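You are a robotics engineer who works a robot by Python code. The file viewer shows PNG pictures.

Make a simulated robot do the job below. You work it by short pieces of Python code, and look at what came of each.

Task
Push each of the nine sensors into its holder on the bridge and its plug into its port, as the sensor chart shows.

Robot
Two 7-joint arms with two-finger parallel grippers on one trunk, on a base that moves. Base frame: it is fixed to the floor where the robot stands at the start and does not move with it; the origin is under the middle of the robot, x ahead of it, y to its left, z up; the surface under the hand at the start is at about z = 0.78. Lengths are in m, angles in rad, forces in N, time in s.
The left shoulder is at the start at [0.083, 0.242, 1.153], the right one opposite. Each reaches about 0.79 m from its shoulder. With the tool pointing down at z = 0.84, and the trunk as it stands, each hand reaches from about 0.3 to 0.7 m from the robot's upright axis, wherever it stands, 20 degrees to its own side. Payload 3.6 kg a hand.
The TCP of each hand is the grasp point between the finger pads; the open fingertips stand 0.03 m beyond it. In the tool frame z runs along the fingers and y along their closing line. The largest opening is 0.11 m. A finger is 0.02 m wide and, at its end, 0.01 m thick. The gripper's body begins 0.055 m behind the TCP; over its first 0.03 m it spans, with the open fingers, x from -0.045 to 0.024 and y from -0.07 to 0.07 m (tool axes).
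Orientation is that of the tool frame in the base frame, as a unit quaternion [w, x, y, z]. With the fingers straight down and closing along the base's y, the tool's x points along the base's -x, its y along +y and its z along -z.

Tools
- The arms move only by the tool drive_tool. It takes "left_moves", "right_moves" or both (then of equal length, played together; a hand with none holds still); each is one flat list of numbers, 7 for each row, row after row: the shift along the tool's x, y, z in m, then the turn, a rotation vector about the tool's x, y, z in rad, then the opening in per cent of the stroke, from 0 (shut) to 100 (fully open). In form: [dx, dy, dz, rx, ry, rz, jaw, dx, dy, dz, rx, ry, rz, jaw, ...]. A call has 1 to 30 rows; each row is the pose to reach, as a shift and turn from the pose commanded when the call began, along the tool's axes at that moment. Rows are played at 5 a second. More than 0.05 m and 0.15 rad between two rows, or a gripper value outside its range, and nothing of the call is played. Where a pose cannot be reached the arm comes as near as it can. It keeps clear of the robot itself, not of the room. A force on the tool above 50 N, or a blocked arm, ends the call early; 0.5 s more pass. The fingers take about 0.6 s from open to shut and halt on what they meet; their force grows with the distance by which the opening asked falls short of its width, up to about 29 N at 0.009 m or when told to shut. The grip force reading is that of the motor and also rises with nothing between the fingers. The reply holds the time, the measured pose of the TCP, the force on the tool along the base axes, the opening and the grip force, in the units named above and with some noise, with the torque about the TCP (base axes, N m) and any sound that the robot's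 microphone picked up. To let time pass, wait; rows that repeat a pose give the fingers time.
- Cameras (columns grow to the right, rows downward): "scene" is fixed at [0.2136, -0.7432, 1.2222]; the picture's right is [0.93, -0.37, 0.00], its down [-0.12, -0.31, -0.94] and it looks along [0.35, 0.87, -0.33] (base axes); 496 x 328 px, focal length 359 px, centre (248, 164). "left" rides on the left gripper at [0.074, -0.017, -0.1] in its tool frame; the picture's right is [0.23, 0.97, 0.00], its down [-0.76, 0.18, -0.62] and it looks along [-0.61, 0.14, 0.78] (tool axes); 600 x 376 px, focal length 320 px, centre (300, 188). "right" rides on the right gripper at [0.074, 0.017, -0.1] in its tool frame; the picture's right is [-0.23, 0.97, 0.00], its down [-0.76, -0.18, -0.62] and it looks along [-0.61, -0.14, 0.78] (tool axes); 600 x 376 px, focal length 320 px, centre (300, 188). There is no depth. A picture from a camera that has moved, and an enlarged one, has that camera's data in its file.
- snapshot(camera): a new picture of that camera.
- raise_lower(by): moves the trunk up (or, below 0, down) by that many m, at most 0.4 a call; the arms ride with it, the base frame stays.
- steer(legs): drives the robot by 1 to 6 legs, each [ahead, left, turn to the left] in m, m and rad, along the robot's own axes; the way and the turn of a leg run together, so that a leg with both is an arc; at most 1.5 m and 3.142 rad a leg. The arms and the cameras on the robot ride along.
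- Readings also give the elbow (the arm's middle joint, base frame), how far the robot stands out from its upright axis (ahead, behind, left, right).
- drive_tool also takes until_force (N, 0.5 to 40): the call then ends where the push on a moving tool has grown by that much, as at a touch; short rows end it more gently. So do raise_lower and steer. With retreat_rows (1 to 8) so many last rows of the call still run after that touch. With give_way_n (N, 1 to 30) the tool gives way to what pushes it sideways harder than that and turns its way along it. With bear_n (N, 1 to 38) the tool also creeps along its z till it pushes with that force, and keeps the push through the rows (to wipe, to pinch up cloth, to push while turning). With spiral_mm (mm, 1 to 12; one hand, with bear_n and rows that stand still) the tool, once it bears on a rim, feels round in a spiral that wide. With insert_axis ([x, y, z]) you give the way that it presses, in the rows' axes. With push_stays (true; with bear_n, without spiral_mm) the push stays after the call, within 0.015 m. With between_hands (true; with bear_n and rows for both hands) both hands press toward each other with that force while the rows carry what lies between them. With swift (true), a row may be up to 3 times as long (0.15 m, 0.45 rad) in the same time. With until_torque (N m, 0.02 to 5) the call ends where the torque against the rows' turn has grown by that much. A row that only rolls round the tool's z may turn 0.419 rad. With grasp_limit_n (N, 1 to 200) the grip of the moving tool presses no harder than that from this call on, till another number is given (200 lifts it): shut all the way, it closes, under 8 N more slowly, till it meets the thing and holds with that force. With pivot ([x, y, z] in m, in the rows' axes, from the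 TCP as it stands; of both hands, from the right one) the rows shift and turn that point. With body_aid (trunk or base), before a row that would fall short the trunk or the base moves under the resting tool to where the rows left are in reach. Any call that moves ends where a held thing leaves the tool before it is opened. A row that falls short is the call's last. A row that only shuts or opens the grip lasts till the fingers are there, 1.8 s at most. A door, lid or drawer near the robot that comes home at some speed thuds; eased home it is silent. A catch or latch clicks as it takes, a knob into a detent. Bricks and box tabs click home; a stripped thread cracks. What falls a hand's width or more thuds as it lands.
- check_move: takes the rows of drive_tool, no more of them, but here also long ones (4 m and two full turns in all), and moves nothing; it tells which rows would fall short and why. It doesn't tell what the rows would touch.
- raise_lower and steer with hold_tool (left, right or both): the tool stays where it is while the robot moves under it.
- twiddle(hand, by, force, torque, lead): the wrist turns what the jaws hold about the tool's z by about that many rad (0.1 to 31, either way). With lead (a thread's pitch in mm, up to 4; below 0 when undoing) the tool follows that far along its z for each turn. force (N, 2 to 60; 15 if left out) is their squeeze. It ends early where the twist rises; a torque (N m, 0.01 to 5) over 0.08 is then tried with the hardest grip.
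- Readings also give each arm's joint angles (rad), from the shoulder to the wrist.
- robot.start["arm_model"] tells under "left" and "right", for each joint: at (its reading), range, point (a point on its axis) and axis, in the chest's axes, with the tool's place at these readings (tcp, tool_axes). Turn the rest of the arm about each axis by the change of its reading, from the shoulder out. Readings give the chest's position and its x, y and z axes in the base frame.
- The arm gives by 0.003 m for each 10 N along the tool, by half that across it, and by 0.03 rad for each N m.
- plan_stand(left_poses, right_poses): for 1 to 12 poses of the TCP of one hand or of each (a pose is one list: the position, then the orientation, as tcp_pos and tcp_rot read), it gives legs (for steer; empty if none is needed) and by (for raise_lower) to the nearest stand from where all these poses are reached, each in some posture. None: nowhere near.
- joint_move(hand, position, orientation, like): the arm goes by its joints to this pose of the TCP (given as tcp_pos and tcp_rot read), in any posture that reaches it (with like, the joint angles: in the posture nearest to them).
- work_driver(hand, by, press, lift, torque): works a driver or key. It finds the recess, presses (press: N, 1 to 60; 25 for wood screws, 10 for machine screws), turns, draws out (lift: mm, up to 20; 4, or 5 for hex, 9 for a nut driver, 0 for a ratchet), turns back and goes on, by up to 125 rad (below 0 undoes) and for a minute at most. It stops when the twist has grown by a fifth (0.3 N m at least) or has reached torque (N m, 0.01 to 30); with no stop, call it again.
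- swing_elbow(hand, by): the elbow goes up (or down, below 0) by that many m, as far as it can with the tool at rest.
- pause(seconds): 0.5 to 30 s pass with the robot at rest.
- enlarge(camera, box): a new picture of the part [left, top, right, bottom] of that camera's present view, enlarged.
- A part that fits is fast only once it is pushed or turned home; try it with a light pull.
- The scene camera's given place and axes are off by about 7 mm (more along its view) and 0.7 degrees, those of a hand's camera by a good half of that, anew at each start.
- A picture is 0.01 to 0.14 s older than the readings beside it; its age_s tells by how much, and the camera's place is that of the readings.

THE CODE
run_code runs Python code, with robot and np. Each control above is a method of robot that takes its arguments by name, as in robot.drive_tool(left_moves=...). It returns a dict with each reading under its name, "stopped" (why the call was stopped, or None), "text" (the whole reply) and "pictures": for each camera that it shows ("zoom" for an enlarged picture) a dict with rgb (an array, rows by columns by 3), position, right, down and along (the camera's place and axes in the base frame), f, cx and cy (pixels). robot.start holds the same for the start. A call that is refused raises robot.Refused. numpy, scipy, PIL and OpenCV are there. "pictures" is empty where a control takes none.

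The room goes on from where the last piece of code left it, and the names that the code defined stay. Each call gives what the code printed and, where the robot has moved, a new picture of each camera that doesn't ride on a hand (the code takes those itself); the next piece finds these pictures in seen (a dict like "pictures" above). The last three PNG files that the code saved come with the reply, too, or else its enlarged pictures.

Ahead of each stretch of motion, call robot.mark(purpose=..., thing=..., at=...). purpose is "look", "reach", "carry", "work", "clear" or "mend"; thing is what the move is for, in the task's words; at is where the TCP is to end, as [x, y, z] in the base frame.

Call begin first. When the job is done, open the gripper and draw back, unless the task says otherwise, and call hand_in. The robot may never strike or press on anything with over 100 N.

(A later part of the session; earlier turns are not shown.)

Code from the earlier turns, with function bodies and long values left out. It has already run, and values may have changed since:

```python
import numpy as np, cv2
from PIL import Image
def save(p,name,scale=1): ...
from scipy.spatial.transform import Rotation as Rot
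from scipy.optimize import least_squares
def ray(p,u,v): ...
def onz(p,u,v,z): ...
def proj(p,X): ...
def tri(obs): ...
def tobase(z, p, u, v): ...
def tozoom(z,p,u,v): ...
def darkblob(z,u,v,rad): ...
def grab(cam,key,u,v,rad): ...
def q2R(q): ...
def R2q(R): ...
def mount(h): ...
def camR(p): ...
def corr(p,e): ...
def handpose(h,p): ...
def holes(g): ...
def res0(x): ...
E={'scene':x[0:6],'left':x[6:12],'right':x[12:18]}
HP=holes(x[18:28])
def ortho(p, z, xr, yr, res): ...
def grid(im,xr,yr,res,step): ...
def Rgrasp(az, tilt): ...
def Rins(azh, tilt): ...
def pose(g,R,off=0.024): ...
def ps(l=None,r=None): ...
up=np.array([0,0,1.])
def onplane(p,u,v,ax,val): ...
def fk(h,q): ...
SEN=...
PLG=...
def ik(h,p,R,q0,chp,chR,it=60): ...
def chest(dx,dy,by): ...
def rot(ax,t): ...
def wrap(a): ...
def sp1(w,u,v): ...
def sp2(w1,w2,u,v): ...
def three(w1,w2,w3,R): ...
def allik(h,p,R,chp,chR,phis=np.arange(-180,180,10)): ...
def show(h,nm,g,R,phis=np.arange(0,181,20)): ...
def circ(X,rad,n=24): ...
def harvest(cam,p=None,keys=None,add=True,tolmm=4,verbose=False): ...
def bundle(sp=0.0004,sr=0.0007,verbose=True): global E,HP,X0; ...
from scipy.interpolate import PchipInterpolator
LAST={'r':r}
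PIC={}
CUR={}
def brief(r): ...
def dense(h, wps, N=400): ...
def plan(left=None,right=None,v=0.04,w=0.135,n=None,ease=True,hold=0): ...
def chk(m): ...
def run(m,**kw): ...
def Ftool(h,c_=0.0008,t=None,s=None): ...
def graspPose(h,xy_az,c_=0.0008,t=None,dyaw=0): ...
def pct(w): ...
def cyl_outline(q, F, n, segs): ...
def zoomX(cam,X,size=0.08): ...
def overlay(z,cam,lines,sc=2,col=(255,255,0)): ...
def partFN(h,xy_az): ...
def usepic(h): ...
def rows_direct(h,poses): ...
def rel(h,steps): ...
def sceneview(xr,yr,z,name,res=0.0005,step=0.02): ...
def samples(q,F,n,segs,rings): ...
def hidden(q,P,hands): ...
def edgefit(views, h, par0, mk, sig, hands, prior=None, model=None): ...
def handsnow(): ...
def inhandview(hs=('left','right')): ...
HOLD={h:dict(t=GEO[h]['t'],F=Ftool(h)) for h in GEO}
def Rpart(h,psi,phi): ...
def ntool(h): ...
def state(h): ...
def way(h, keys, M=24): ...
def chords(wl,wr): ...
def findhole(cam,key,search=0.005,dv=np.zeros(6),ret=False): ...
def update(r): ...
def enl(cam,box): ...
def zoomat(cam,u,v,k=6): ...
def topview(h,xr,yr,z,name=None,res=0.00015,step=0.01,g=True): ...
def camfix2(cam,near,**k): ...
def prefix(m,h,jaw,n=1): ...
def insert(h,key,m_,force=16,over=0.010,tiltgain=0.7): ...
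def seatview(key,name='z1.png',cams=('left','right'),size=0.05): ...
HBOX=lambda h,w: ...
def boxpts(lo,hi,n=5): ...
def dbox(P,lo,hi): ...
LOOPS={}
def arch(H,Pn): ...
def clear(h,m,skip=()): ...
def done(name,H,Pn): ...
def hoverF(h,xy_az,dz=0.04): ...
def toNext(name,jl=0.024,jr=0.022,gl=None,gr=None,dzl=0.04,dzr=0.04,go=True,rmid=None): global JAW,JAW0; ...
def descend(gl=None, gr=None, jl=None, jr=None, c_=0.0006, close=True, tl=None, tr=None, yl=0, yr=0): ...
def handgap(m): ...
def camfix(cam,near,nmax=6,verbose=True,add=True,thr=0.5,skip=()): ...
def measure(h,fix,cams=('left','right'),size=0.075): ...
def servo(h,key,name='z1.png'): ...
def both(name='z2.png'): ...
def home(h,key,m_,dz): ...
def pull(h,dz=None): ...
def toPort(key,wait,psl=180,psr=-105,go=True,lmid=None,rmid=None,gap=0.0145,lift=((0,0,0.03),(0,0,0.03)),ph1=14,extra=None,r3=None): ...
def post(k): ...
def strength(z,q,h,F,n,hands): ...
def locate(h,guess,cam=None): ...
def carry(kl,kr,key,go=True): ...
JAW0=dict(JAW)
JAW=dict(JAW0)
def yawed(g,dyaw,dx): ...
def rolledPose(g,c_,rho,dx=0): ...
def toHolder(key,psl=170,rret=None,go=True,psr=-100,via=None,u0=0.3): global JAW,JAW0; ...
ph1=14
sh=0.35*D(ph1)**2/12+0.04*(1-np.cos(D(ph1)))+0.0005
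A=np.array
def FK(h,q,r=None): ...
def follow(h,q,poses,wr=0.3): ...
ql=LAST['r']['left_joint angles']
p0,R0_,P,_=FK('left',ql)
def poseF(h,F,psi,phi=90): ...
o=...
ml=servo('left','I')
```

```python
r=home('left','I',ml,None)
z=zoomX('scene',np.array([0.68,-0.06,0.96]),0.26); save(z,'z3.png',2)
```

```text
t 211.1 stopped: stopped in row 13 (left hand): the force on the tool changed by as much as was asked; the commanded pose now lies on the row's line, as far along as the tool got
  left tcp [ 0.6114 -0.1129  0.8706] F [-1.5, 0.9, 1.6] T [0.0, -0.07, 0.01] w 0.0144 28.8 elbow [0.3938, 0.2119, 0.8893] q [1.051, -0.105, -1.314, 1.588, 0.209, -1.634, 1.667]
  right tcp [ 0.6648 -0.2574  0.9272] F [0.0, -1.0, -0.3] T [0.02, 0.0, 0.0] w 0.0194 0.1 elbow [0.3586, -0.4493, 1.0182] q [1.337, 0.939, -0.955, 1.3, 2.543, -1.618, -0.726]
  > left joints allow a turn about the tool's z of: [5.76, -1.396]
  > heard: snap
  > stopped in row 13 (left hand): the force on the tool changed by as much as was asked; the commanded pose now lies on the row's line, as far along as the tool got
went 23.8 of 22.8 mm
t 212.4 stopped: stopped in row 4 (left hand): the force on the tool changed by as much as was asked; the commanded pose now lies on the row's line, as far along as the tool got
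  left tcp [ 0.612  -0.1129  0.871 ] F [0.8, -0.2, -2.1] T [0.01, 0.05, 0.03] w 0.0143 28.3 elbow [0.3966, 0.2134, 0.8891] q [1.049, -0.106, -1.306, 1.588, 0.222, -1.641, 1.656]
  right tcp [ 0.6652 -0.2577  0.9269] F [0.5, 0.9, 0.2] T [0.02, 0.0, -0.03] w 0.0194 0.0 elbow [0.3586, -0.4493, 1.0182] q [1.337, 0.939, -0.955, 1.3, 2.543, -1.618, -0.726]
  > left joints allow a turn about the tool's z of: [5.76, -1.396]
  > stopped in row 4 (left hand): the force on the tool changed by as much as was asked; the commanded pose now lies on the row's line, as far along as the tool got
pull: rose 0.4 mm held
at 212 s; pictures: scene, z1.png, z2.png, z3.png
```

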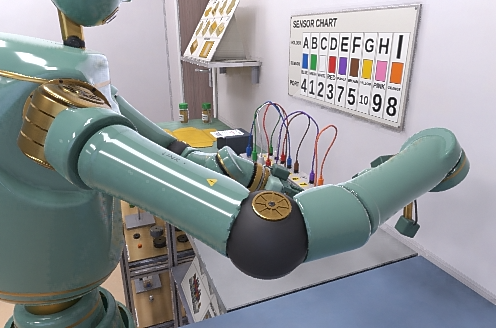

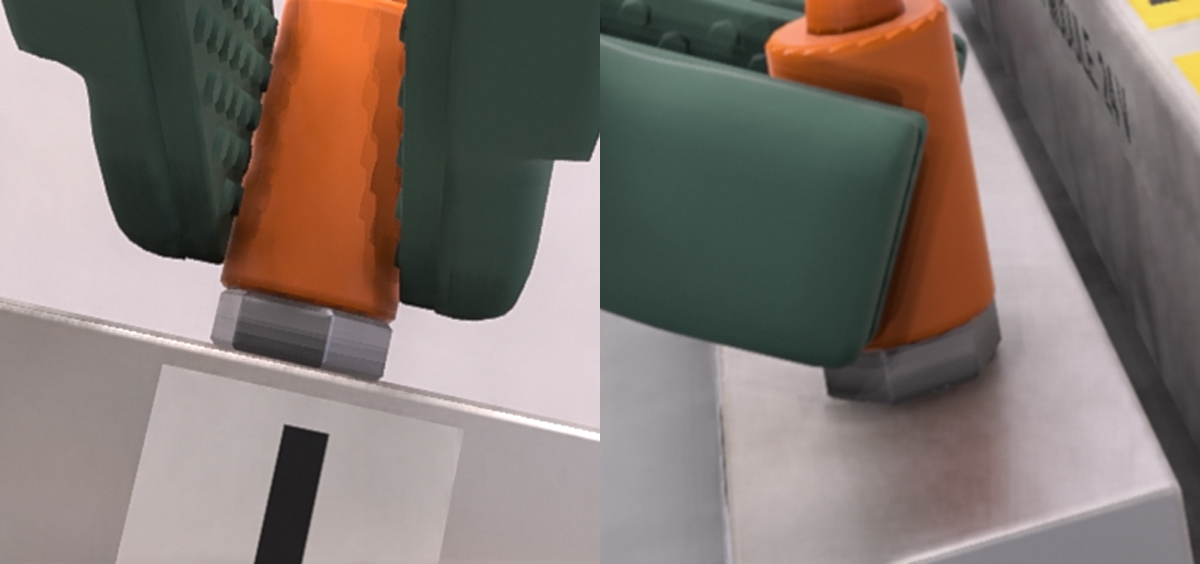

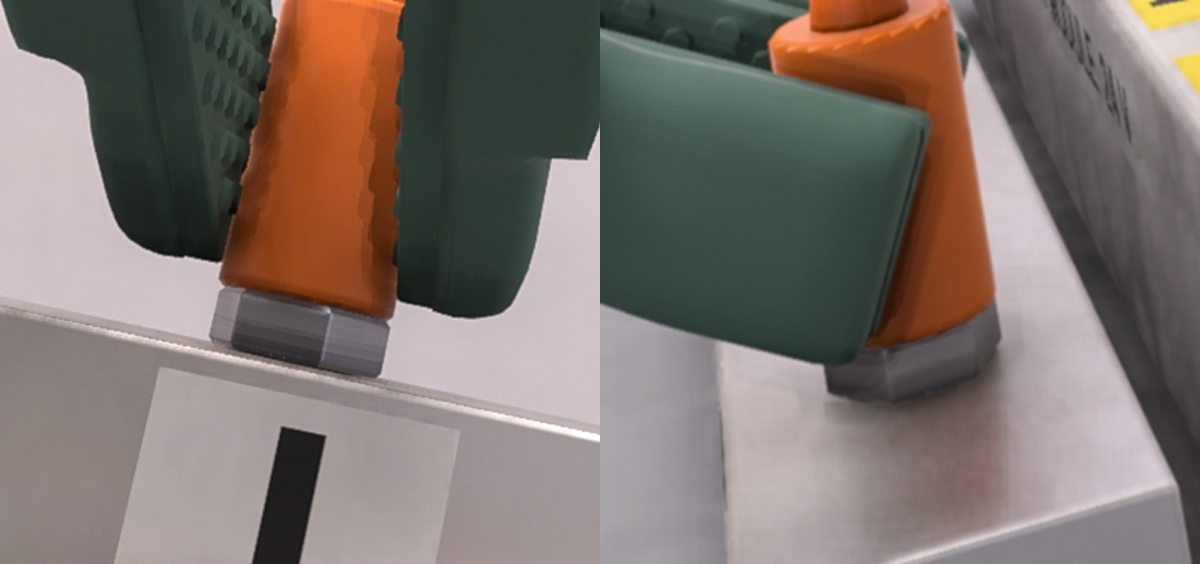

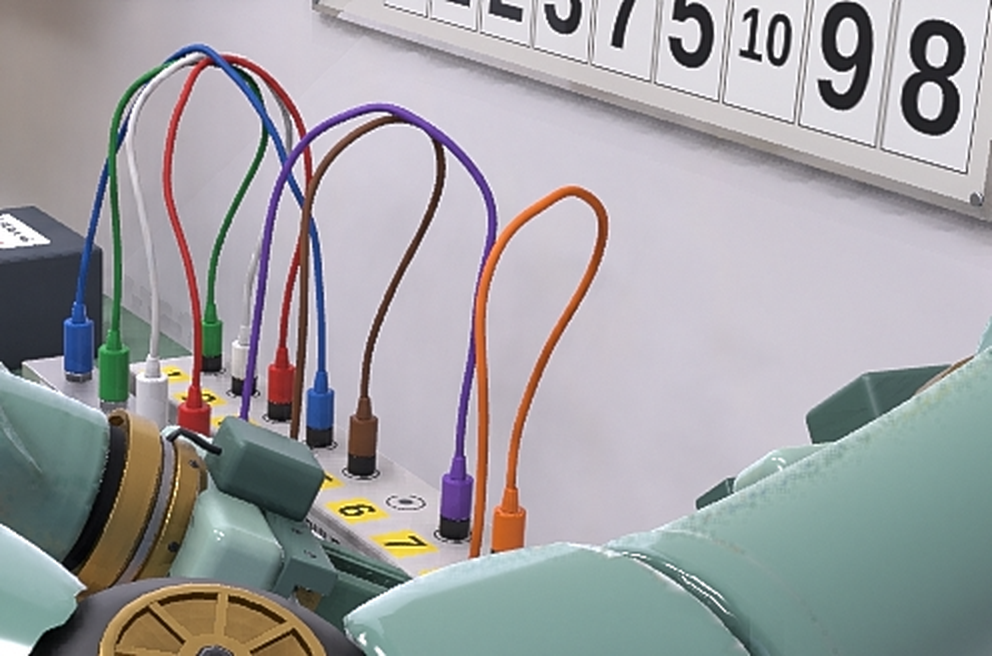

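```python
done('orange','I',8)
HOLD['left']['F']=Ftool('left')
from scipy.ndimage import distance_transform_edt, map_coordinates
from scipy.interpolate import BSpline
def cmask(rgb,name):
    hsv=cv2.cvtColor(np.ascontiguousarray(rgb),cv2.COLOR_RGB2HSV).astype(int); h_,s_,v_=hsv[...,0],hsv[...,1],hsv[...,2]
    return {'orange':(h_>=4)&(h_<=14)&(s_>150)&(v_>150),'pink':(h_>=155)&(h_<=175)&(s_>70)&(v_>130),'yellow':(h_>=19)&(h_<=30)&(s_>150)&(v_>150)}[name]
def fitloop(name,A_,B_,views,init,L=0.35):
    k=3; nC=8; kn=np.r_[[0]*3,np.linspace(0,1,nC-2),[1]*3]; u=np.linspace(0,1,70); Bm=BSpline.design_matrix(u,kn,k).toarray()
    C0=np.linalg.lstsq(Bm,np.array([np.interp(u,np.linspace(0,1,len(init)),init[:,j]) for j in range(3)]).T,rcond=None)[0]
    def curve(x): return Bm@np.vstack([A_,A_+up*0.023,x.reshape(-1,3),B_+up*0.023,B_])
    V=[]
    for z,q in views:
        ys,xs=np.nonzero(cmask(z['rgb'],name)); P=np.c_[xs+0.5,ys+0.5]; V.append((q,P[::max(1,len(P)//250)]))
    x=C0[2:-2].ravel()
    for gate in(0.08,0.04,0.015,0.006):
        def d2(C,q,P):
            uv=proj(q,C); a=uv[:-1][None]; d=(uv[1:]-uv[:-1])[None]; w=P[:,None]-a; t=np.clip((w*d).sum(2)/(d*d).sum(2),0,1); e=np.linalg.norm(w-t[...,None]*d,axis=2)
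            j=e.argmin(1); return e.min(1)*((C[j]-q['position'])@q['along'])/q['f']
        sel=[(q,P[d2(curve(x),q,P)<gate]) for q,P in V]
        def res(x):
            C=curve(x); s=np.linalg.norm(np.diff(C,axis=0),axis=1)
            return np.concatenate([d2(C,q,P)/0.002 for q,P in sel if len(P)]+[[(s.sum()-L)/0.0005],(s-s.mean())/0.002,np.diff(C,2,axis=0).ravel()/0.0004])
        x=least_squares(res,x,loss='soft_l1',x_scale=0.01,max_nfev=60).x
    C=curve(x); ims=[cv2.resize(overlay(z,'scene',[proj(q,C)]),(600,390)) for z,q in views]
    return C,np.hstack(ims)
zs=zoomX('scene',np.array([0.68,-0.08,0.96]),0.2)
views=[(zs,corr(zs,E['scene']))]+[(PIC[h],corr(PIC[h],E[h])) for h in('left','right')]
C,im=fitloop('orange',HP['I']+[0,0,0.042],HP[8]+[0,0,0.038],views,LOOPS['orange']); Image.fromarray(im).save('z1.png')
print(C[::5].round(3))
```

```text
[[ 0.636 -0.118  0.884]
 [ 0.637 -0.124  0.899]
 [ 0.638 -0.133  0.904]
 [ 0.638 -0.134  0.917]
 [ 0.637 -0.122  0.946]
 [ 0.641 -0.106  0.979]
 [ 0.657 -0.093  1.006]
 [ 0.681 -0.088  1.017]
 [ 0.705 -0.081  1.014]
 [ 0.718 -0.069  0.994]
 [ 0.721 -0.052  0.964]
 [ 0.719 -0.038  0.935]
 [ 0.716 -0.032  0.913]
 [ 0.714 -0.031  0.893]]
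at 212 s; pictures: z1.png
```

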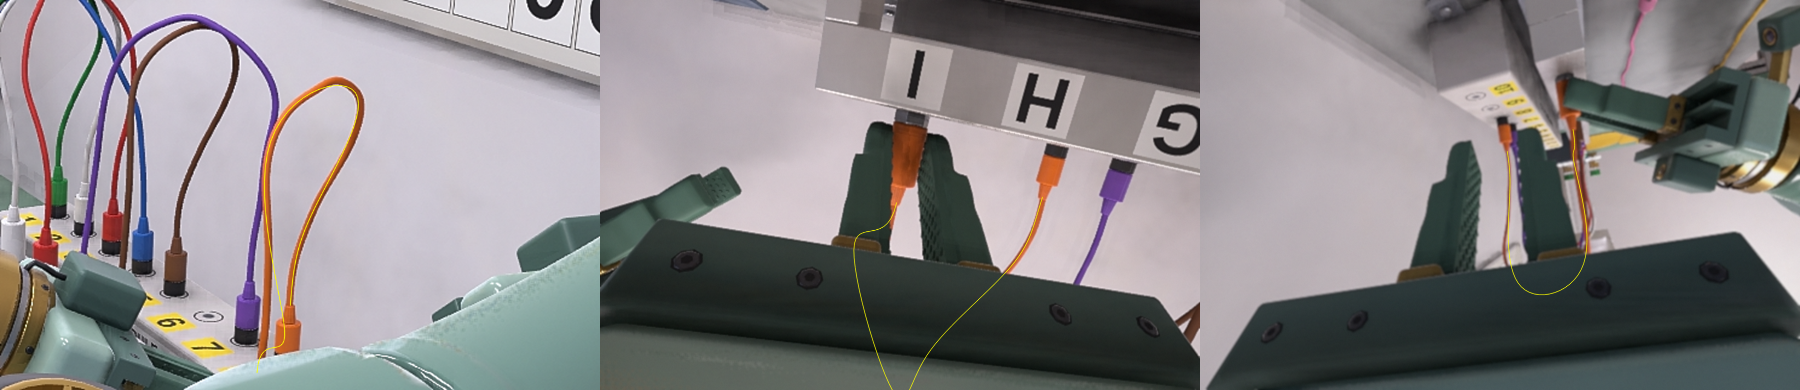

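```python
Co=np.array([[0.636,-0.118,0.884],[0.636,-0.117,0.915],[0.636,-0.113,0.946],[0.641,-0.106,0.979],[0.657,-0.095,1.008],[0.681,-0.088,1.02],[0.705,-0.081,1.015],[0.718,-0.069,0.994],[0.721,-0.052,0.964],[0.719,-0.038,0.935],[0.714,-0.031,0.893],[0.713,-0.031,0.876]])
LOOPS['orange']=PchipInterpolator(np.arange(len(Co)),Co)(np.linspace(0,len(Co)-1,60))
THING='pink'
def toNext2(name,kl,kr,go=True):
    global JAW0,JAW
    JAW0=dict(JAW); JAW['left']=pct(0.026)
    wl=way('left',kl); wr=way('right',kr)
    m=prefix(plan(left=wl,right=wr),'left',pct(0.026),2); JAW=dict(JAW0); t=chk(m); clear('left',m); clear('right',m); handgap(m); elbows(m)
    print('wrist gap',np.round([np.linalg.norm((a_[1]-a_[2][:,2]*0.19)-(b_[1]-b_[2][:,2]*0.19)) for a_,b_ in zip(wl,wr)],2))
    if go and 'every row' in t:
        robot.mark(purpose='reach',thing=name+' sensor and its plug',at=[float(x) for x in wl[-1][1]]); return run(m)
def elbows(m):
    for h in('left','right'):
        if h+'_moves' not in m: continue
        p0,R0_=CUR[h]; ps=[(p0+R0_@rw[:3],R0_@Rot.from_rotvec(rw[3:6]).as_matrix()) for rw in np.array(m[h+'_moves']).reshape(-1,7)]
        o=follow(h,LAST['r'][h+'_joint angles'],ps); Eb=np.array([b[3] for a,b in o]); Wr=np.array([b[5] for a,b in o])
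        seg=np.vstack([Eb+(Wr-Eb)*s for s in np.linspace(0,1,6)]); L=np.vstack(list(LOOPS.values()))
        print(' ',h,'elbow lowest',Eb[Eb[:,2].argmin()].round(3),'end',Eb[-1].round(3),'forearm axis to loops %.3f'%np.linalg.norm(seg[:,None]-L[None],axis=2).min())
gl=SEN['pink']; gr=PLG['pink']
Fl,pl_,_=state('left'); Fr,pr_,phr=state('right'); zl=CUR['left'][1][:,2]; A_=hoverF('left',gl); B_=hoverF('right',gr)
jl,jr=pct(0.024),pct(0.022)
kl=[(0.15,Fl-zl*0.04,pl_,90,pct(0.026)),(0.6,A([0.54,0.14,0.878]),122,44,jl),(1,A_,gl[2]-2,0,jl)]
kr=[(0.15,Fr+[-0.01,0.003,0.003],pr_,88,JAW['right']),(0.55,A([0.565,-0.19,0.89]),-92,52,jr),(0.8,A([0.552,-0.135,0.86]),-87,18,jr),(1,B_,gr[2]+3,0,jr)]
toNext2('pink',kl,kr,go=False)
```

```text
21 rows; every row is in reach
 clear left {'bridge': (7, 't2', 1), 'module': (33, 't1', 1), 'loop green': (25, 'body', 18), 'loop white': (29, 'wrist', 19), 'loop blue': (23, 'body', 21), 'loop orange': (14, 't1', 3), 'post B': (30, 'body', 20), 'post A': (24, 'body', 21), 'post I': (4, 't1', 1)}
 clear right {'bridge': (31, 'body', 21), 'loop brown': (28, 'body', 21), 'loop purple': (31, 'wrist', 21), 'loop orange': (26, 'body', 14), 'post F': (28, 'body', 21)}
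 hand gap mm [100 100 101 113 132 151 171 191 210 223 230 234 220 196 158 122  95  73  55  40  34]
  left elbow lowest [0.379 0.256 0.865] end [0.401 0.462 1.005] forearm axis to loops 0.096
  right elbow lowest [ 0.359 -0.447  1.018] end [ 0.482 -0.207  1.104] forearm axis to loops 0.096
wrist gap [0.41 0.41 0.41 0.41 0.41 0.42 0.42 0.43 0.43 0.43 0.43 0.43 0.42 0.41 0.42 0.4  0.37 0.34 0.31 0.28 0.26 0.25 0.24 0.22 0.2  0.18]
at 212 s; pictures: scene
```

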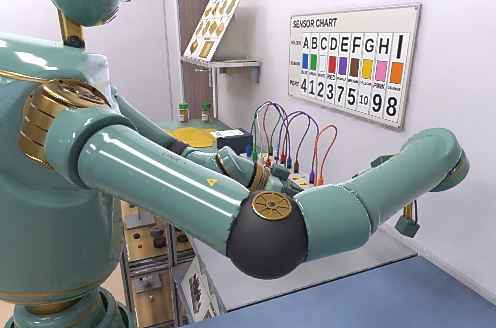

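```python
r=toNext2('pink',kl,kr)
gl,i1=locate('left',SEN['pink']); gr,i2=locate('right',PLG['pink'])
Image.fromarray(np.hstack([i1,i2])).save('z1.png')
both('z2.png')
```

```text
21 rows; every row is in reach
 clear left {'bridge': (7, 't2', 1), 'module': (33, 't1', 1), 'loop green': (25, 'body', 18), 'loop white': (29, 'wrist', 19), 'loop blue': (23, 'body', 21), 'loop orange': (14, 't1', 3), 'post B': (30, 'body', 20), 'post A': (24, 'body', 21), 'post I': (4, 't1', 1)}
 clear right {'bridge': (31, 'body', 21), 'loop brown': (28, 'body', 21), 'loop purple': (31, 'wrist', 21), 'loop orange': (26, 'body', 14), 'post F': (28, 'body', 21)}
 hand gap mm [100 100 101 113 132 151 171 191 210 223 230 234 220 196 158 122  95  73  55  40  34]
  left elbow lowest [0.379 0.256 0.865] end [0.401 0.462 1.005] forearm axis to loops 0.096
  right elbow lowest [ 0.359 -0.447  1.018] end [ 0.482 -0.207  1.104] forearm axis to loops 0.096
wrist gap [0.41 0.41 0.41 0.41 0.41 0.42 0.42 0.43 0.43 0.43 0.43 0.43 0.42 0.41 0.42 0.4  0.37 0.34 0.31 0.28 0.26 0.25 0.24 0.22 0.2  0.18]
t 217.5 stopped: None
  left tcp [0.5582 0.2976 0.8498] F [0.7, -0.6, 0.2] T [-0.01, 0.02, 0.01] w 0.0242 0.2 elbow [0.4057, 0.4672, 1.0338] q [1.546, 0.759, -1.475, 1.897, 2.133, -2.496, 0.468]
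  right tcp [ 0.5548 -0.0684  0.8497] F [0.3, 0.5, 1.0] T [-0.02, 0.01, 0.0] w 0.0221 0.0 elbow [0.4822, -0.2047, 1.1069] q [1.881, 0.075, -1.979, 1.536, 2.417, -2.358, 0.696]
  > left joints allow a turn about the tool's z of: [3.665, -2.793]
  > right joints allow a turn about the tool's z of: [2.793, -4.014]
locate left [ 0.5554  0.3075 88.7262] (63, 72)
locate right [  0.5578  -0.0894 -90.6187] (89, 95)
at 218 s; pictures: scene, z1.png, z2.png
```

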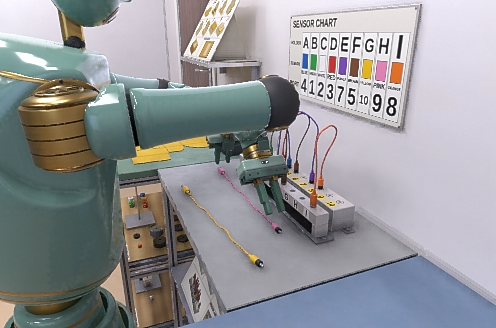

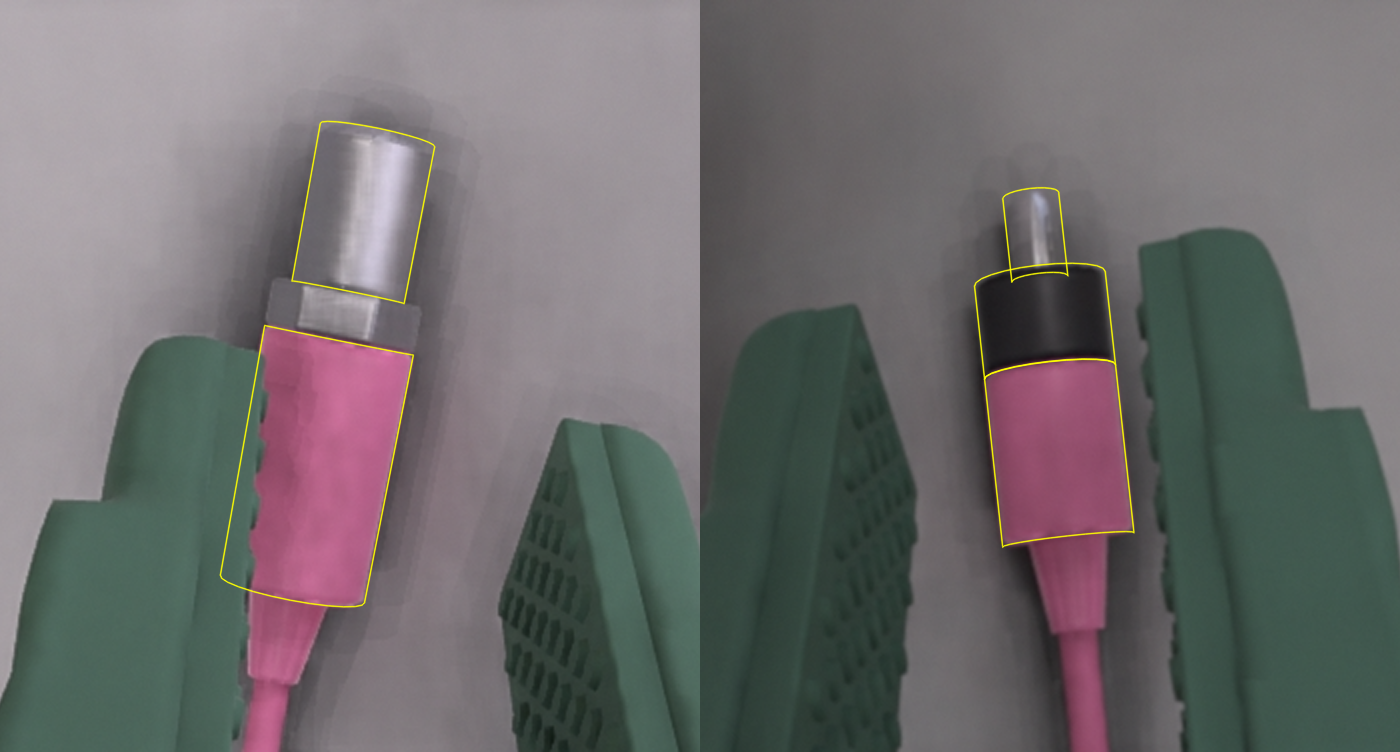

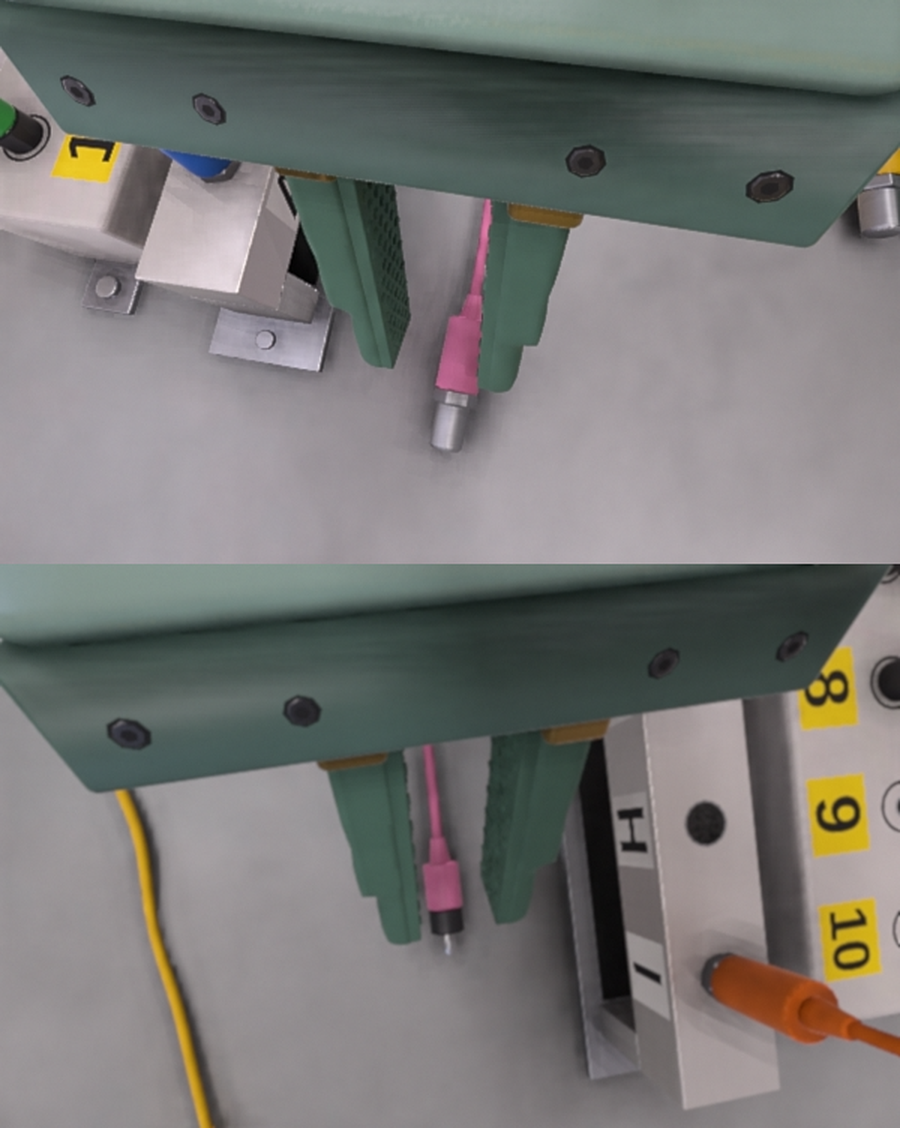

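```python
gl2=yawed(gl,-1,-0.0005); gr2=yawed(gr,3.6,-0.001); print(gl2,gr2)
m={'left_moves':rows_direct('left',[(*graspPose('left',gl2),JAW['left'])]),'right_moves':rows_direct('right',[(*graspPose('right',gr2),JAW['right'])])}
chk(m); clear('left',m,('table',)); clear('right',m,('table',)); handgap(m)
```

```text
(np.float64(0.5550411531806009), np.float64(0.30746088363363183), np.float64(87.72616374691445)) (np.float64(0.557191692977457), np.float64(-0.08943032563986439), np.float64(-87.0187107435249))
1 rows; every row is in reach
 clear left {'bridge': (12, 'body', 1), 'plate': (33, 't1', 1), 'loop green': (27, 'body', 1), 'loop white': (30, 'wrist', 1), 'loop blue': (25, 'body', 1), 'post B': (22, 'body', 1), 'post A': (19, 'body', 1)}
 clear right {'bridge': (9, 'body', 1), 'plate': (32, 't2', 1), 'loop red': (34, 'wrist', 1), 'loop brown': (28, 'wrist', 1), 'loop purple': (30, 'wrist', 1), 'post F': (21, 'body', 1), 'post E': (25, 'wrist', 1)}
 hand gap mm [33]
at 218 s; pictures: scene
```

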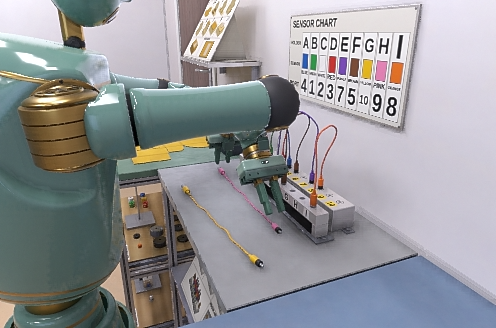

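```python
robot.mark(purpose='reach',thing='pink sensor and its plug',at=[float(x) for x in graspPose('left',gl2)[0]])
ok=descend(gl=gl2,gr=gr2,c_=0.0008); print(ok)
inhandview()
```

```text
t 218.8 stopped: None
  left tcp [0.5537 0.2953 0.8123] F [-0.2, -0.7, 2.3] T [0.01, -0.03, 0.02] w 0.0245 0.6 elbow [0.401, 0.4608, 1.006] q [1.44, 0.742, -1.461, 1.874, 2.002, -2.443, 0.426]
  right tcp [ 0.5574 -0.0706  0.8095] F [0.1, -1.1, 0.5] T [-0.02, -0.01, -0.01] w 0.0221 0.0 elbow [0.4825, -0.2045, 1.0756] q [1.777, 0.07, -1.984, 1.477, 2.297, -2.323, 0.66]
  > left joints allow a turn about the tool's z of: [3.665, -2.793]
  > right joints allow a turn about the tool's z of: [2.793, -4.014]
t 220.0 stopped: None
  left tcp [0.5531 0.296  0.8128] F [0.0, -0.2, 2.7] T [0.02, -0.02, 0.01] w 0.0145 28.9 elbow [0.4006, 0.461, 1.0069] q [1.44, 0.744, -1.461, 1.876, 2.002, -2.443, 0.428]
  right tcp [ 0.5565 -0.0712  0.8109] F [-0.2, 0.5, 0.0] T [0.01, 0.03, 0.02] w 0.0125 28.8 elbow [0.4805, -0.2049, 1.0708] q [1.78, 0.07, -1.99, 1.485, 2.297, -2.323, 0.668]
  > left joints allow a turn about the tool's z of: [3.665, -2.793]
  > right joints allow a turn about the tool's z of: [2.793, -4.014]
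True
at 220 s; pictures: scene, z1.png
```

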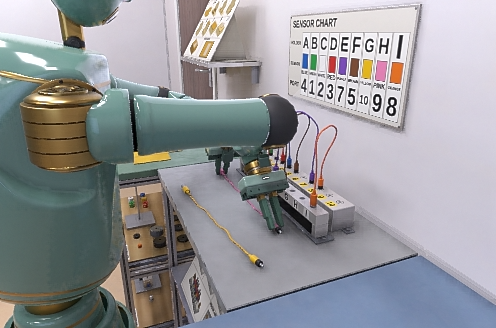

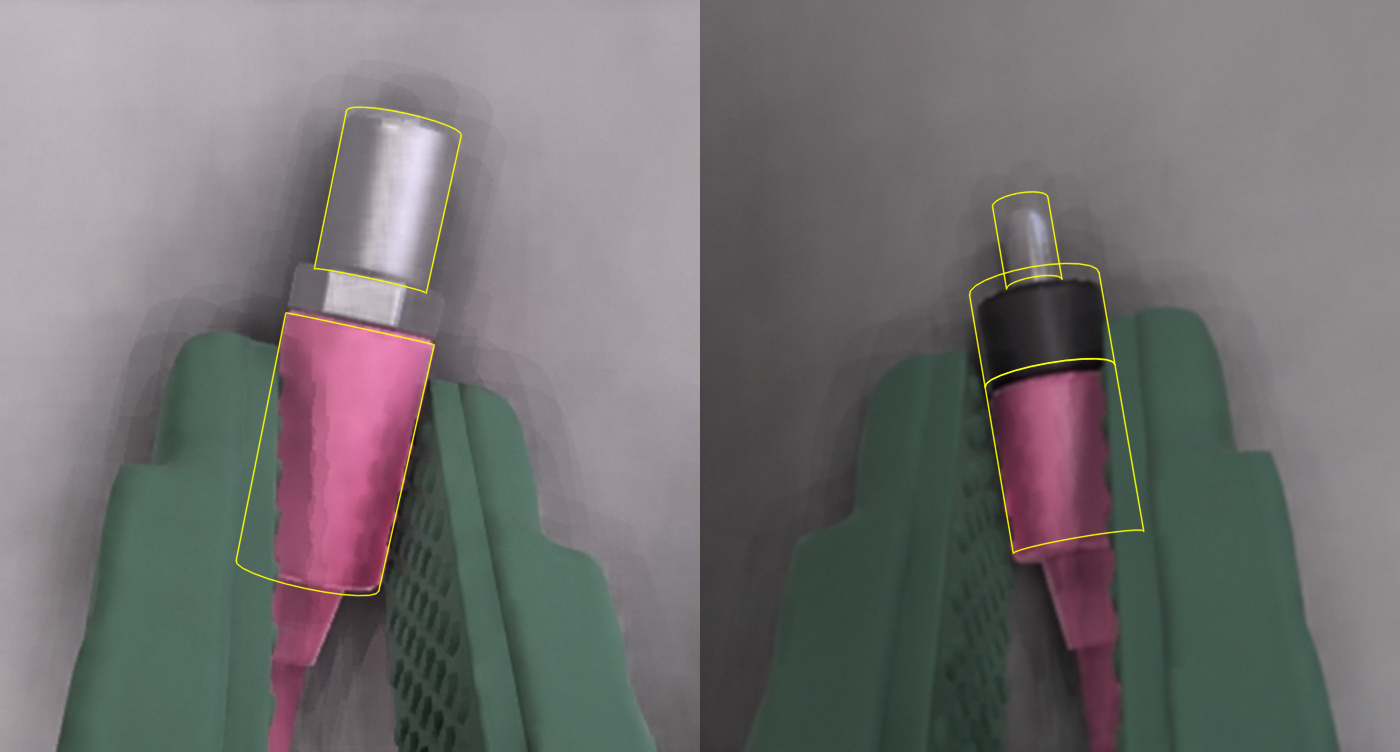

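```python
HOLD['right']['F']=Ftool('right')-ntool('right')*0.0012+np.array([-0.0006,0,0.0008])
Fl,pl_,_=state('left'); Fr,pr_,_=state('right'); ax=(Fl-Fr)/np.linalg.norm(Fl-Fr)
T=HP[9]+[0,0,0.015]
kl=[(0.15,Fl-ax*sh+[-0.008,0,0.03],pl_,ph1,0),(0.42,A([0.535,0.15,0.89]),pl_+22,62,0),(0.66,A([0.56,0.0,0.92]),140,90,0),(0.85,A([0.583,-0.068,0.915]),155,90,0),(1,A([0.588,-0.078,0.90]),158,90,0)]
kr=[(0.15,Fr+ax*sh+[-0.008,0,0.03],pr_,ph1,0),(0.42,A([0.555,-0.165,0.895]),-91,62,0),(0.66,A([0.655,-0.185,0.915]),-95,90,0),(0.85,A([0.711,-0.13,0.888]),-95,90,0),(0.95,T+[0,-0.008,0.008],-95,90,0),(1,T,-95,90,0)]
carry(kl,kr,9,go=False)
elbows(plan(left=way('left',kl),right=way('right',kr)))
```

```text
[[0.042 0.125 0.167 0.25  0.333 0.417 0.458 0.542 0.625 0.667 0.75  0.833 0.875 0.958]
 [0.347 0.345 0.344 0.33  0.307 0.28  0.266 0.24  0.218 0.206 0.174 0.149 0.141 0.135]
 [0.35  0.348 0.345 0.334 0.312 0.286 0.274 0.246 0.225 0.223 0.223 0.223 0.223 0.223]
 [0.184 0.235 0.269 0.356 0.448 0.51  0.528 0.552 0.546 0.531 0.482 0.436 0.416 0.383]]
21 rows; every row is in reach
 clear left {'bridge': (20, 'body', 1), 'loop green': (28, 'body', 1), 'loop white': (32, 'wrist', 1), 'loop blue': (26, 'body', 1), 'post B': (25, 'body', 1), 'post A': (20, 'body', 1)}
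 clear right {'bridge': (10, 'body', 1), 'module': (20, 't1', 21), 'wall': (21, 'body', 21), 'plate': (37, 't2', 1), 'loop red': (36, 'wrist', 1), 'loop brown': (28, 'body', 1), 'loop purple': (30, 'wrist', 1), 'loop orange': (16, 'body', 21), 'post F': (21, 'body', 1), 'post E': (28, 'wrist', 1), 'post 8': (28, 't1', 21), 'post I': (34, 'body', 21)}
 hand gap mm [ 33  54 102 157 211 258 282 288 293 283 264 247 230 214 198 177 146 125  93  74  69]
 left wrist-shoulder min 0.28408905811378277
  left elbow lowest [0.361 0.234 0.852] end [0.361 0.234 0.852] forearm axis to loops 0.098
  right elbow lowest [ 0.43  -0.35   0.992] end [ 0.43  -0.35   0.992] forearm axis to loops 0.096
at 220 s; pictures: scene
```

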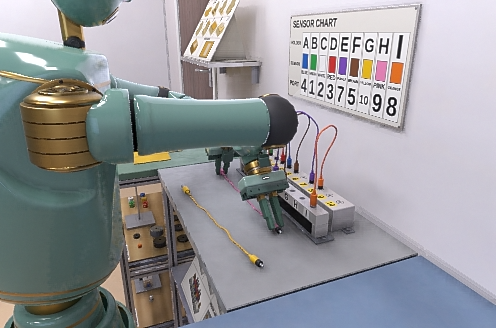

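```python
for ps in(150,142):
    kl=[(0.15,Fl-ax*sh+[-0.008,0,0.03],pl_,ph1,0),(0.42,A([0.54,0.15,0.89]),pl_+18,62,0),(0.66,A([0.565,0.005,0.92]),ps-18,90,0),(0.85,A([0.587,-0.058,0.917]),ps-3,90,0),(1,A([0.592,-0.066,0.905]),ps,90,0)]
    m=plan(left=way('left',kl),right=way('right',kr)); elbows(m); clear('left',m,('table',))
```

```text
left elbow lowest [0.358 0.259 0.847] end [0.358 0.259 0.847] forearm axis to loops 0.098
  right elbow lowest [ 0.43  -0.35   0.992] end [ 0.43  -0.35   0.992] forearm axis to loops 0.096
 clear left {'bridge': (28, 'body', 1), 'loop green': (34, 'wrist', 1), 'loop white': (39, 'wrist', 1), 'loop blue': (30, 'body', 1), 'post B': (31, 'body', 1), 'post A': (24, 'body', 1)}
  left elbow lowest [0.36  0.278 0.848] end [0.36  0.278 0.848] forearm axis to loops 0.098
  right elbow lowest [ 0.43  -0.35   0.992] end [ 0.43  -0.35   0.992] forearm axis to loops 0.096
 clear left {'bridge': (27, 'body', 1), 'loop green': (34, 'wrist', 1), 'loop white': (38, 'wrist', 1), 'loop blue': (29, 'body', 1), 'post B': (31, 'body', 1), 'post A': (23, 'body', 1)}
at 220 s; pictures: none, as the robot has not moved
```

```python
def sim(h,q,F0,ps0,keys):
    V=PchipInterpolator([0]+[k[0] for k in keys],np.array([[*F0,ps0,0]]+[[*k[1],k[2],k[3]] for k in keys]))
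    o=follow(h,q,[poseF(h,v[:3],v[3],v[4]) for v in V(np.linspace(0,1,25))]); Eb=np.array([b[3] for a,b in o]); return Eb[Eb[:,2].argmin()].round(3),Eb[-1].round(3),o[-1][0].round(2)
print('orange',sim('left',[1.599,0.518,-1.714,2.03,2.197,-2.391,0.904],[0.480,0.229,0.788],91.5,[(0.18,[0.48,0.225,0.818],91.5,14),(0.55,[0.525,0.085,0.885],122,62),(0.85,[0.578,-0.035,0.9],161,90),(1,[0.578,-0.035,0.9],165,90)]))
print('purple',sim('left',[1.367,0.983,-1.415,1.99,1.855,-2.309,0.204],[0.53,0.403,0.788],87,[(0.15,[0.53,0.40,0.818],87,14),(0.45,[0.548,0.275,0.895],111,62),(0.7,[0.583,0.14,0.94],138,90),(0.86,[0.596,0.094,0.93],149,90),(1,[0.597,0.085,0.90],155,90)]))
ql=LAST['r']['left_joint angles']
for W,ps in(([0.592,-0.066,0.905],150),([0.605,-0.066,0.92],150),([0.61,-0.07,0.93],160),([0.61,-0.066,0.93],145),([0.60,-0.01,0.92],160),([0.60,-0.02,0.91],135)):
    W=A(W); ks=[(0.15,Fl+[-0.008,0,0.03],pl_,14),(0.42,[0.54,0.15,0.89],pl_+18,62),(0.66,[0.57,W[1]+0.07,0.925],ps-18,90),(0.85,W+[-0.005,0.008,0.008],ps-3,90),(1,W,ps,90)]
    a=sim('left',ql,Fl,pl_,ks); b=follow('left',a[2],[poseF('left',HP['H']+[0,0,0.02],158),poseF('left',HP['H'],158)])
    print(W,ps,a,'at H',b[-1][1][3].round(3))
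```

```text
orange (array([0.382, 0.267, 0.866]), array([0.382, 0.267, 0.866]), array([ 0.95,  0.07, -1.19,  2.1 ,  0.43, -2.03,  1.64]))
purple (array([0.356, 0.427, 0.897]), array([0.356, 0.427, 0.897]), array([ 0.94,  0.59, -1.  ,  2.35,  0.59, -1.56,  1.35]))
[ 0.592 -0.066  0.905] 150 (array([0.36 , 0.26 , 0.848]), array([0.36 , 0.26 , 0.848]), array([ 0.85,  0.04, -0.99,  2.06,  0.42, -1.66,  1.13])) at H [0.356 0.254 0.845]
[ 0.605 -0.066  0.92 ] 150 (array([0.373, 0.257, 0.859]), array([0.373, 0.257, 0.859]), array([ 0.9 ,  0.02, -0.97,  2.04,  0.48, -1.68,  1.13])) at H [0.359 0.255 0.847]
[ 0.61 -0.07  0.93] 160 (array([0.372, 0.31 , 0.86 ]), array([0.378, 0.225, 0.868]), array([ 0.93, -0.08, -1.01,  1.97,  0.39, -1.86,  1.33])) at H [0.375 0.266 0.86 ]
[ 0.61  -0.066  0.93 ] 145 (array([0.382, 0.268, 0.866]), array([0.382, 0.268, 0.866]), array([ 0.93,  0.06, -0.93,  2.04,  0.58, -1.61,  1.04])) at H [0.354 0.252 0.843]
[ 0.6  -0.01  0.92] 160 (array([0.362, 0.276, 0.849]), array([0.362, 0.276, 0.849]), array([ 0.85,  0.09, -0.95,  2.16,  0.44, -1.87,  1.29])) at H [0.371 0.264 0.857]
[ 0.6  -0.02  0.91] 135 (array([0.361, 0.335, 0.856]), array([0.361, 0.335, 0.856]), array([ 0.85,  0.27, -0.82,  2.14,  0.78, -1.4 ,  0.77])) at H [0.332 0.236 0.831]
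at 220 s; pictures: none, as the robot has not moved
```

```python
for dps,xm,zm,x2,z2 in((5,0.54,0.89,0.57,0.925),(35,0.54,0.89,0.57,0.925),(18,0.555,0.89,0.58,0.925),(18,0.54,0.87,0.57,0.90),(18,0.54,0.91,0.57,0.94),(18,0.51,0.89,0.55,0.92)):
  for ps in(160,170):
    W=A([0.60,-0.085,0.91]); ks=[(0.15,Fl+[-0.008,0,0.03],pl_,14),(0.42,[xm,0.15,zm],pl_+dps,62),(0.66,[x2,W[1]+0.075,z2],ps-40+dps,90),(0.85,W+[-0.005,0.008,0.008],ps-3,90),(1,W,ps,90)]
    a=sim('left',ql,Fl,pl_,ks); b=follow('left',a[2],[poseF('left',HP['H']+[0,0,0.02],ps),poseF('left',HP['H'],ps)])
    print(dps,xm,zm,ps,a[0],a[1],'at H',b[-1][1][3].round(3))
```

```text
5 0.54 0.89 160 [0.352 0.241 0.843] [0.344 0.202 0.846] at H [0.351 0.245 0.842]
5 0.54 0.89 170 [0.352 0.249 0.843] [0.34  0.175 0.852] at H [0.351 0.217 0.847]
35 0.54 0.89 160 [0.398 0.318 0.886] [0.407 0.243 0.895] at H [0.408 0.277 0.893]
35 0.54 0.89 170 [0.402 0.285 0.887] [0.41  0.215 0.905] at H [0.417 0.248 0.906]
18 0.555 0.89 160 [0.366 0.246 0.854] [0.36  0.213 0.855] at H [0.366 0.255 0.853]
18 0.555 0.89 170 [0.368 0.245 0.855] [0.36  0.187 0.862] at H [0.37  0.228 0.86 ]
18 0.54 0.87 160 [0.346 0.264 0.838] [0.344 0.202 0.846] at H [0.35  0.245 0.842]
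18 0.54 0.87 170 [0.341 0.271 0.834] [0.339 0.175 0.852] at H [0.351 0.217 0.847]
18 0.54 0.91 160 [0.375 0.223 0.865] [0.375 0.223 0.865] at H [0.379 0.263 0.863]
18 0.54 0.91 170 [0.386 0.253 0.87 ] [0.377 0.197 0.874] at H [0.386 0.236 0.873]
18 0.51 0.89 160 [0.366 0.277 0.853] [0.365 0.217 0.858] at H [0.37  0.258 0.856]
18 0.51 0.89 170 [0.365 0.28  0.851] [0.365 0.19  0.866] at H [0.375 0.231 0.864]
at 220 s; pictures: none, as the robot has not moved
```

```python
kl=[(0.15,Fl-ax*sh+[-0.008,0,0.03],pl_,ph1,0),(0.42,A([0.545,0.15,0.892]),pl_+32,62,0),(0.66,A([0.57,-0.003,0.922]),150,90,0),(0.85,A([0.586,-0.069,0.915]),158,90,0),(1,A([0.59,-0.078,0.902]),160,90,0)]
carry(kl,kr,9,go=False)
elbows(plan(left=way('left',kl),right=way('right',kr)))
```

```text
[[0.042 0.125 0.167 0.25  0.333 0.417 0.458 0.542 0.625 0.667 0.75  0.833 0.875 0.958]
 [0.347 0.345 0.344 0.33  0.308 0.281 0.267 0.237 0.211 0.199 0.168 0.146 0.138 0.133]
 [0.35  0.348 0.345 0.334 0.312 0.286 0.274 0.246 0.225 0.223 0.223 0.223 0.223 0.223]
 [0.184 0.235 0.269 0.356 0.446 0.502 0.517 0.533 0.522 0.508 0.467 0.428 0.411 0.379]]
22 rows; every row is in reach
 clear left {'bridge': (20, 'body', 1), 'loop green': (28, 'body', 1), 'loop white': (32, 'wrist', 1), 'loop blue': (26, 'body', 1), 'post B': (25, 'body', 1), 'post A': (20, 'body', 1)}
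 clear right {'bridge': (10, 'body', 1), 'module': (20, 't1', 22), 'wall': (21, 'body', 22), 'plate': (37, 't2', 1), 'loop red': (36, 'wrist', 1), 'loop brown': (28, 'body', 1), 'loop purple': (30, 'wrist', 1), 'loop orange': (16, 'body', 22), 'post F': (21, 'body', 1), 'post E': (28, 'wrist', 1), 'post 8': (28, 't1', 22), 'post I': (34, 'body', 22)}
 hand gap mm [ 33  53 101 154 206 247 272 284 289 291 278 260 243 226 209 190 167 137 120  89  71  67]
 left wrist-shoulder min 0.28006285999177766
  left elbow lowest [0.385 0.241 0.871] end [0.385 0.241 0.871] forearm axis to loops 0.098
  right elbow lowest [ 0.43  -0.35   0.992] end [ 0.43  -0.35   0.992] forearm axis to loops 0.096
at 220 s; pictures: scene
```

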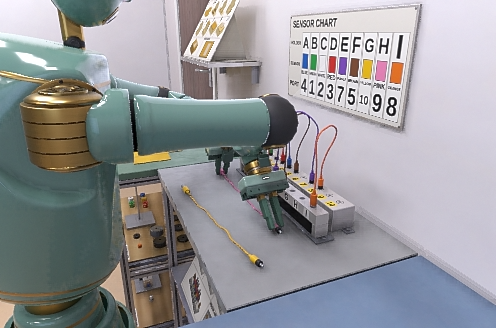

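```python
r=carry(kl,kr,9)
mr=servo('right',9); both()
z=zoomX('scene',np.array([0.66,-0.05,0.96]),0.3); save(z,'z3.png',2)
```

```text
[[0.042 0.125 0.167 0.25  0.333 0.417 0.458 0.542 0.625 0.667 0.75  0.833 0.875 0.958]
 [0.347 0.345 0.344 0.33  0.308 0.281 0.267 0.237 0.211 0.199 0.168 0.146 0.138 0.133]
 [0.35  0.348 0.345 0.334 0.312 0.286 0.274 0.246 0.225 0.223 0.223 0.223 0.223 0.223]
 [0.184 0.235 0.269 0.356 0.446 0.502 0.517 0.533 0.522 0.508 0.467 0.428 0.411 0.379]]
22 rows; every row is in reach
 clear left {'bridge': (20, 'body', 1), 'loop green': (28, 'body', 1), 'loop white': (32, 'wrist', 1), 'loop blue': (26, 'body', 1), 'post B': (25, 'body', 1), 'post A': (20, 'body', 1)}
 clear right {'bridge': (10, 'body', 1), 'module': (20, 't1', 22), 'wall': (21, 'body', 22), 'plate': (37, 't2', 1), 'loop red': (36, 'wrist', 1), 'loop brown': (28, 'body', 1), 'loop purple': (30, 'wrist', 1), 'loop orange': (16, 'body', 22), 'post F': (21, 'body', 1), 'post E': (28, 'wrist', 1), 'post 8': (28, 't1', 22), 'post I': (34, 'body', 22)}
 hand gap mm [ 33  53 101 154 206 247 272 284 289 291 278 260 243 226 209 190 167 137 120  89  71  67]
 left wrist-shoulder min 0.28006285999177766
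t 224.9 stopped: None
  left tcp [ 0.5698 -0.0705  0.93  ] F [-0.4, -0.1, -1.0] T [0.04, 0.01, -0.05] w 0.0144 29.0 elbow [0.3791, 0.239, 0.8685] q [0.951, -0.019, -1.152, 1.969, 0.367, -1.85, 1.48]
  right tcp [ 0.7123 -0.0961  0.8836] F [-0.8, -1.3, -0.1] T [0.02, 0.04, 0.0] w 0.0125 29.7 elbow [0.4283, -0.3401, 0.9872] q [1.353, 0.517, -0.976, 1.115, 2.26, -1.501, -0.67]
  > left joints allow a turn about the tool's z of: [5.934, -1.222]
  > right joints allow a turn about the tool's z of: [4.014, -2.443]
camfix left shift mm [-0.63  1.47 -0.84] rot [-1.1  0.8 -0.4] {9: 0.59, 10: 0.59, 'G': 0.97} res px 0.13
camfix right shift mm [ 0.44 -0.78  0.61] rot [ 1.1  0.7 -1.8] {9: 0.52, 10: 0.81, 'G': 0.88} res px 0.19
measure right ['left', 'right'] dF(tool) mm [-0.41  0.11  0.85] tilt deg [ 0.29 -0.03] (101, 138)
tip - hole mm [1.39 1.15 4.79] lean deg [-0.45  0.01]
at 225 s; pictures: scene, z1.png, z2.png, z3.png
```

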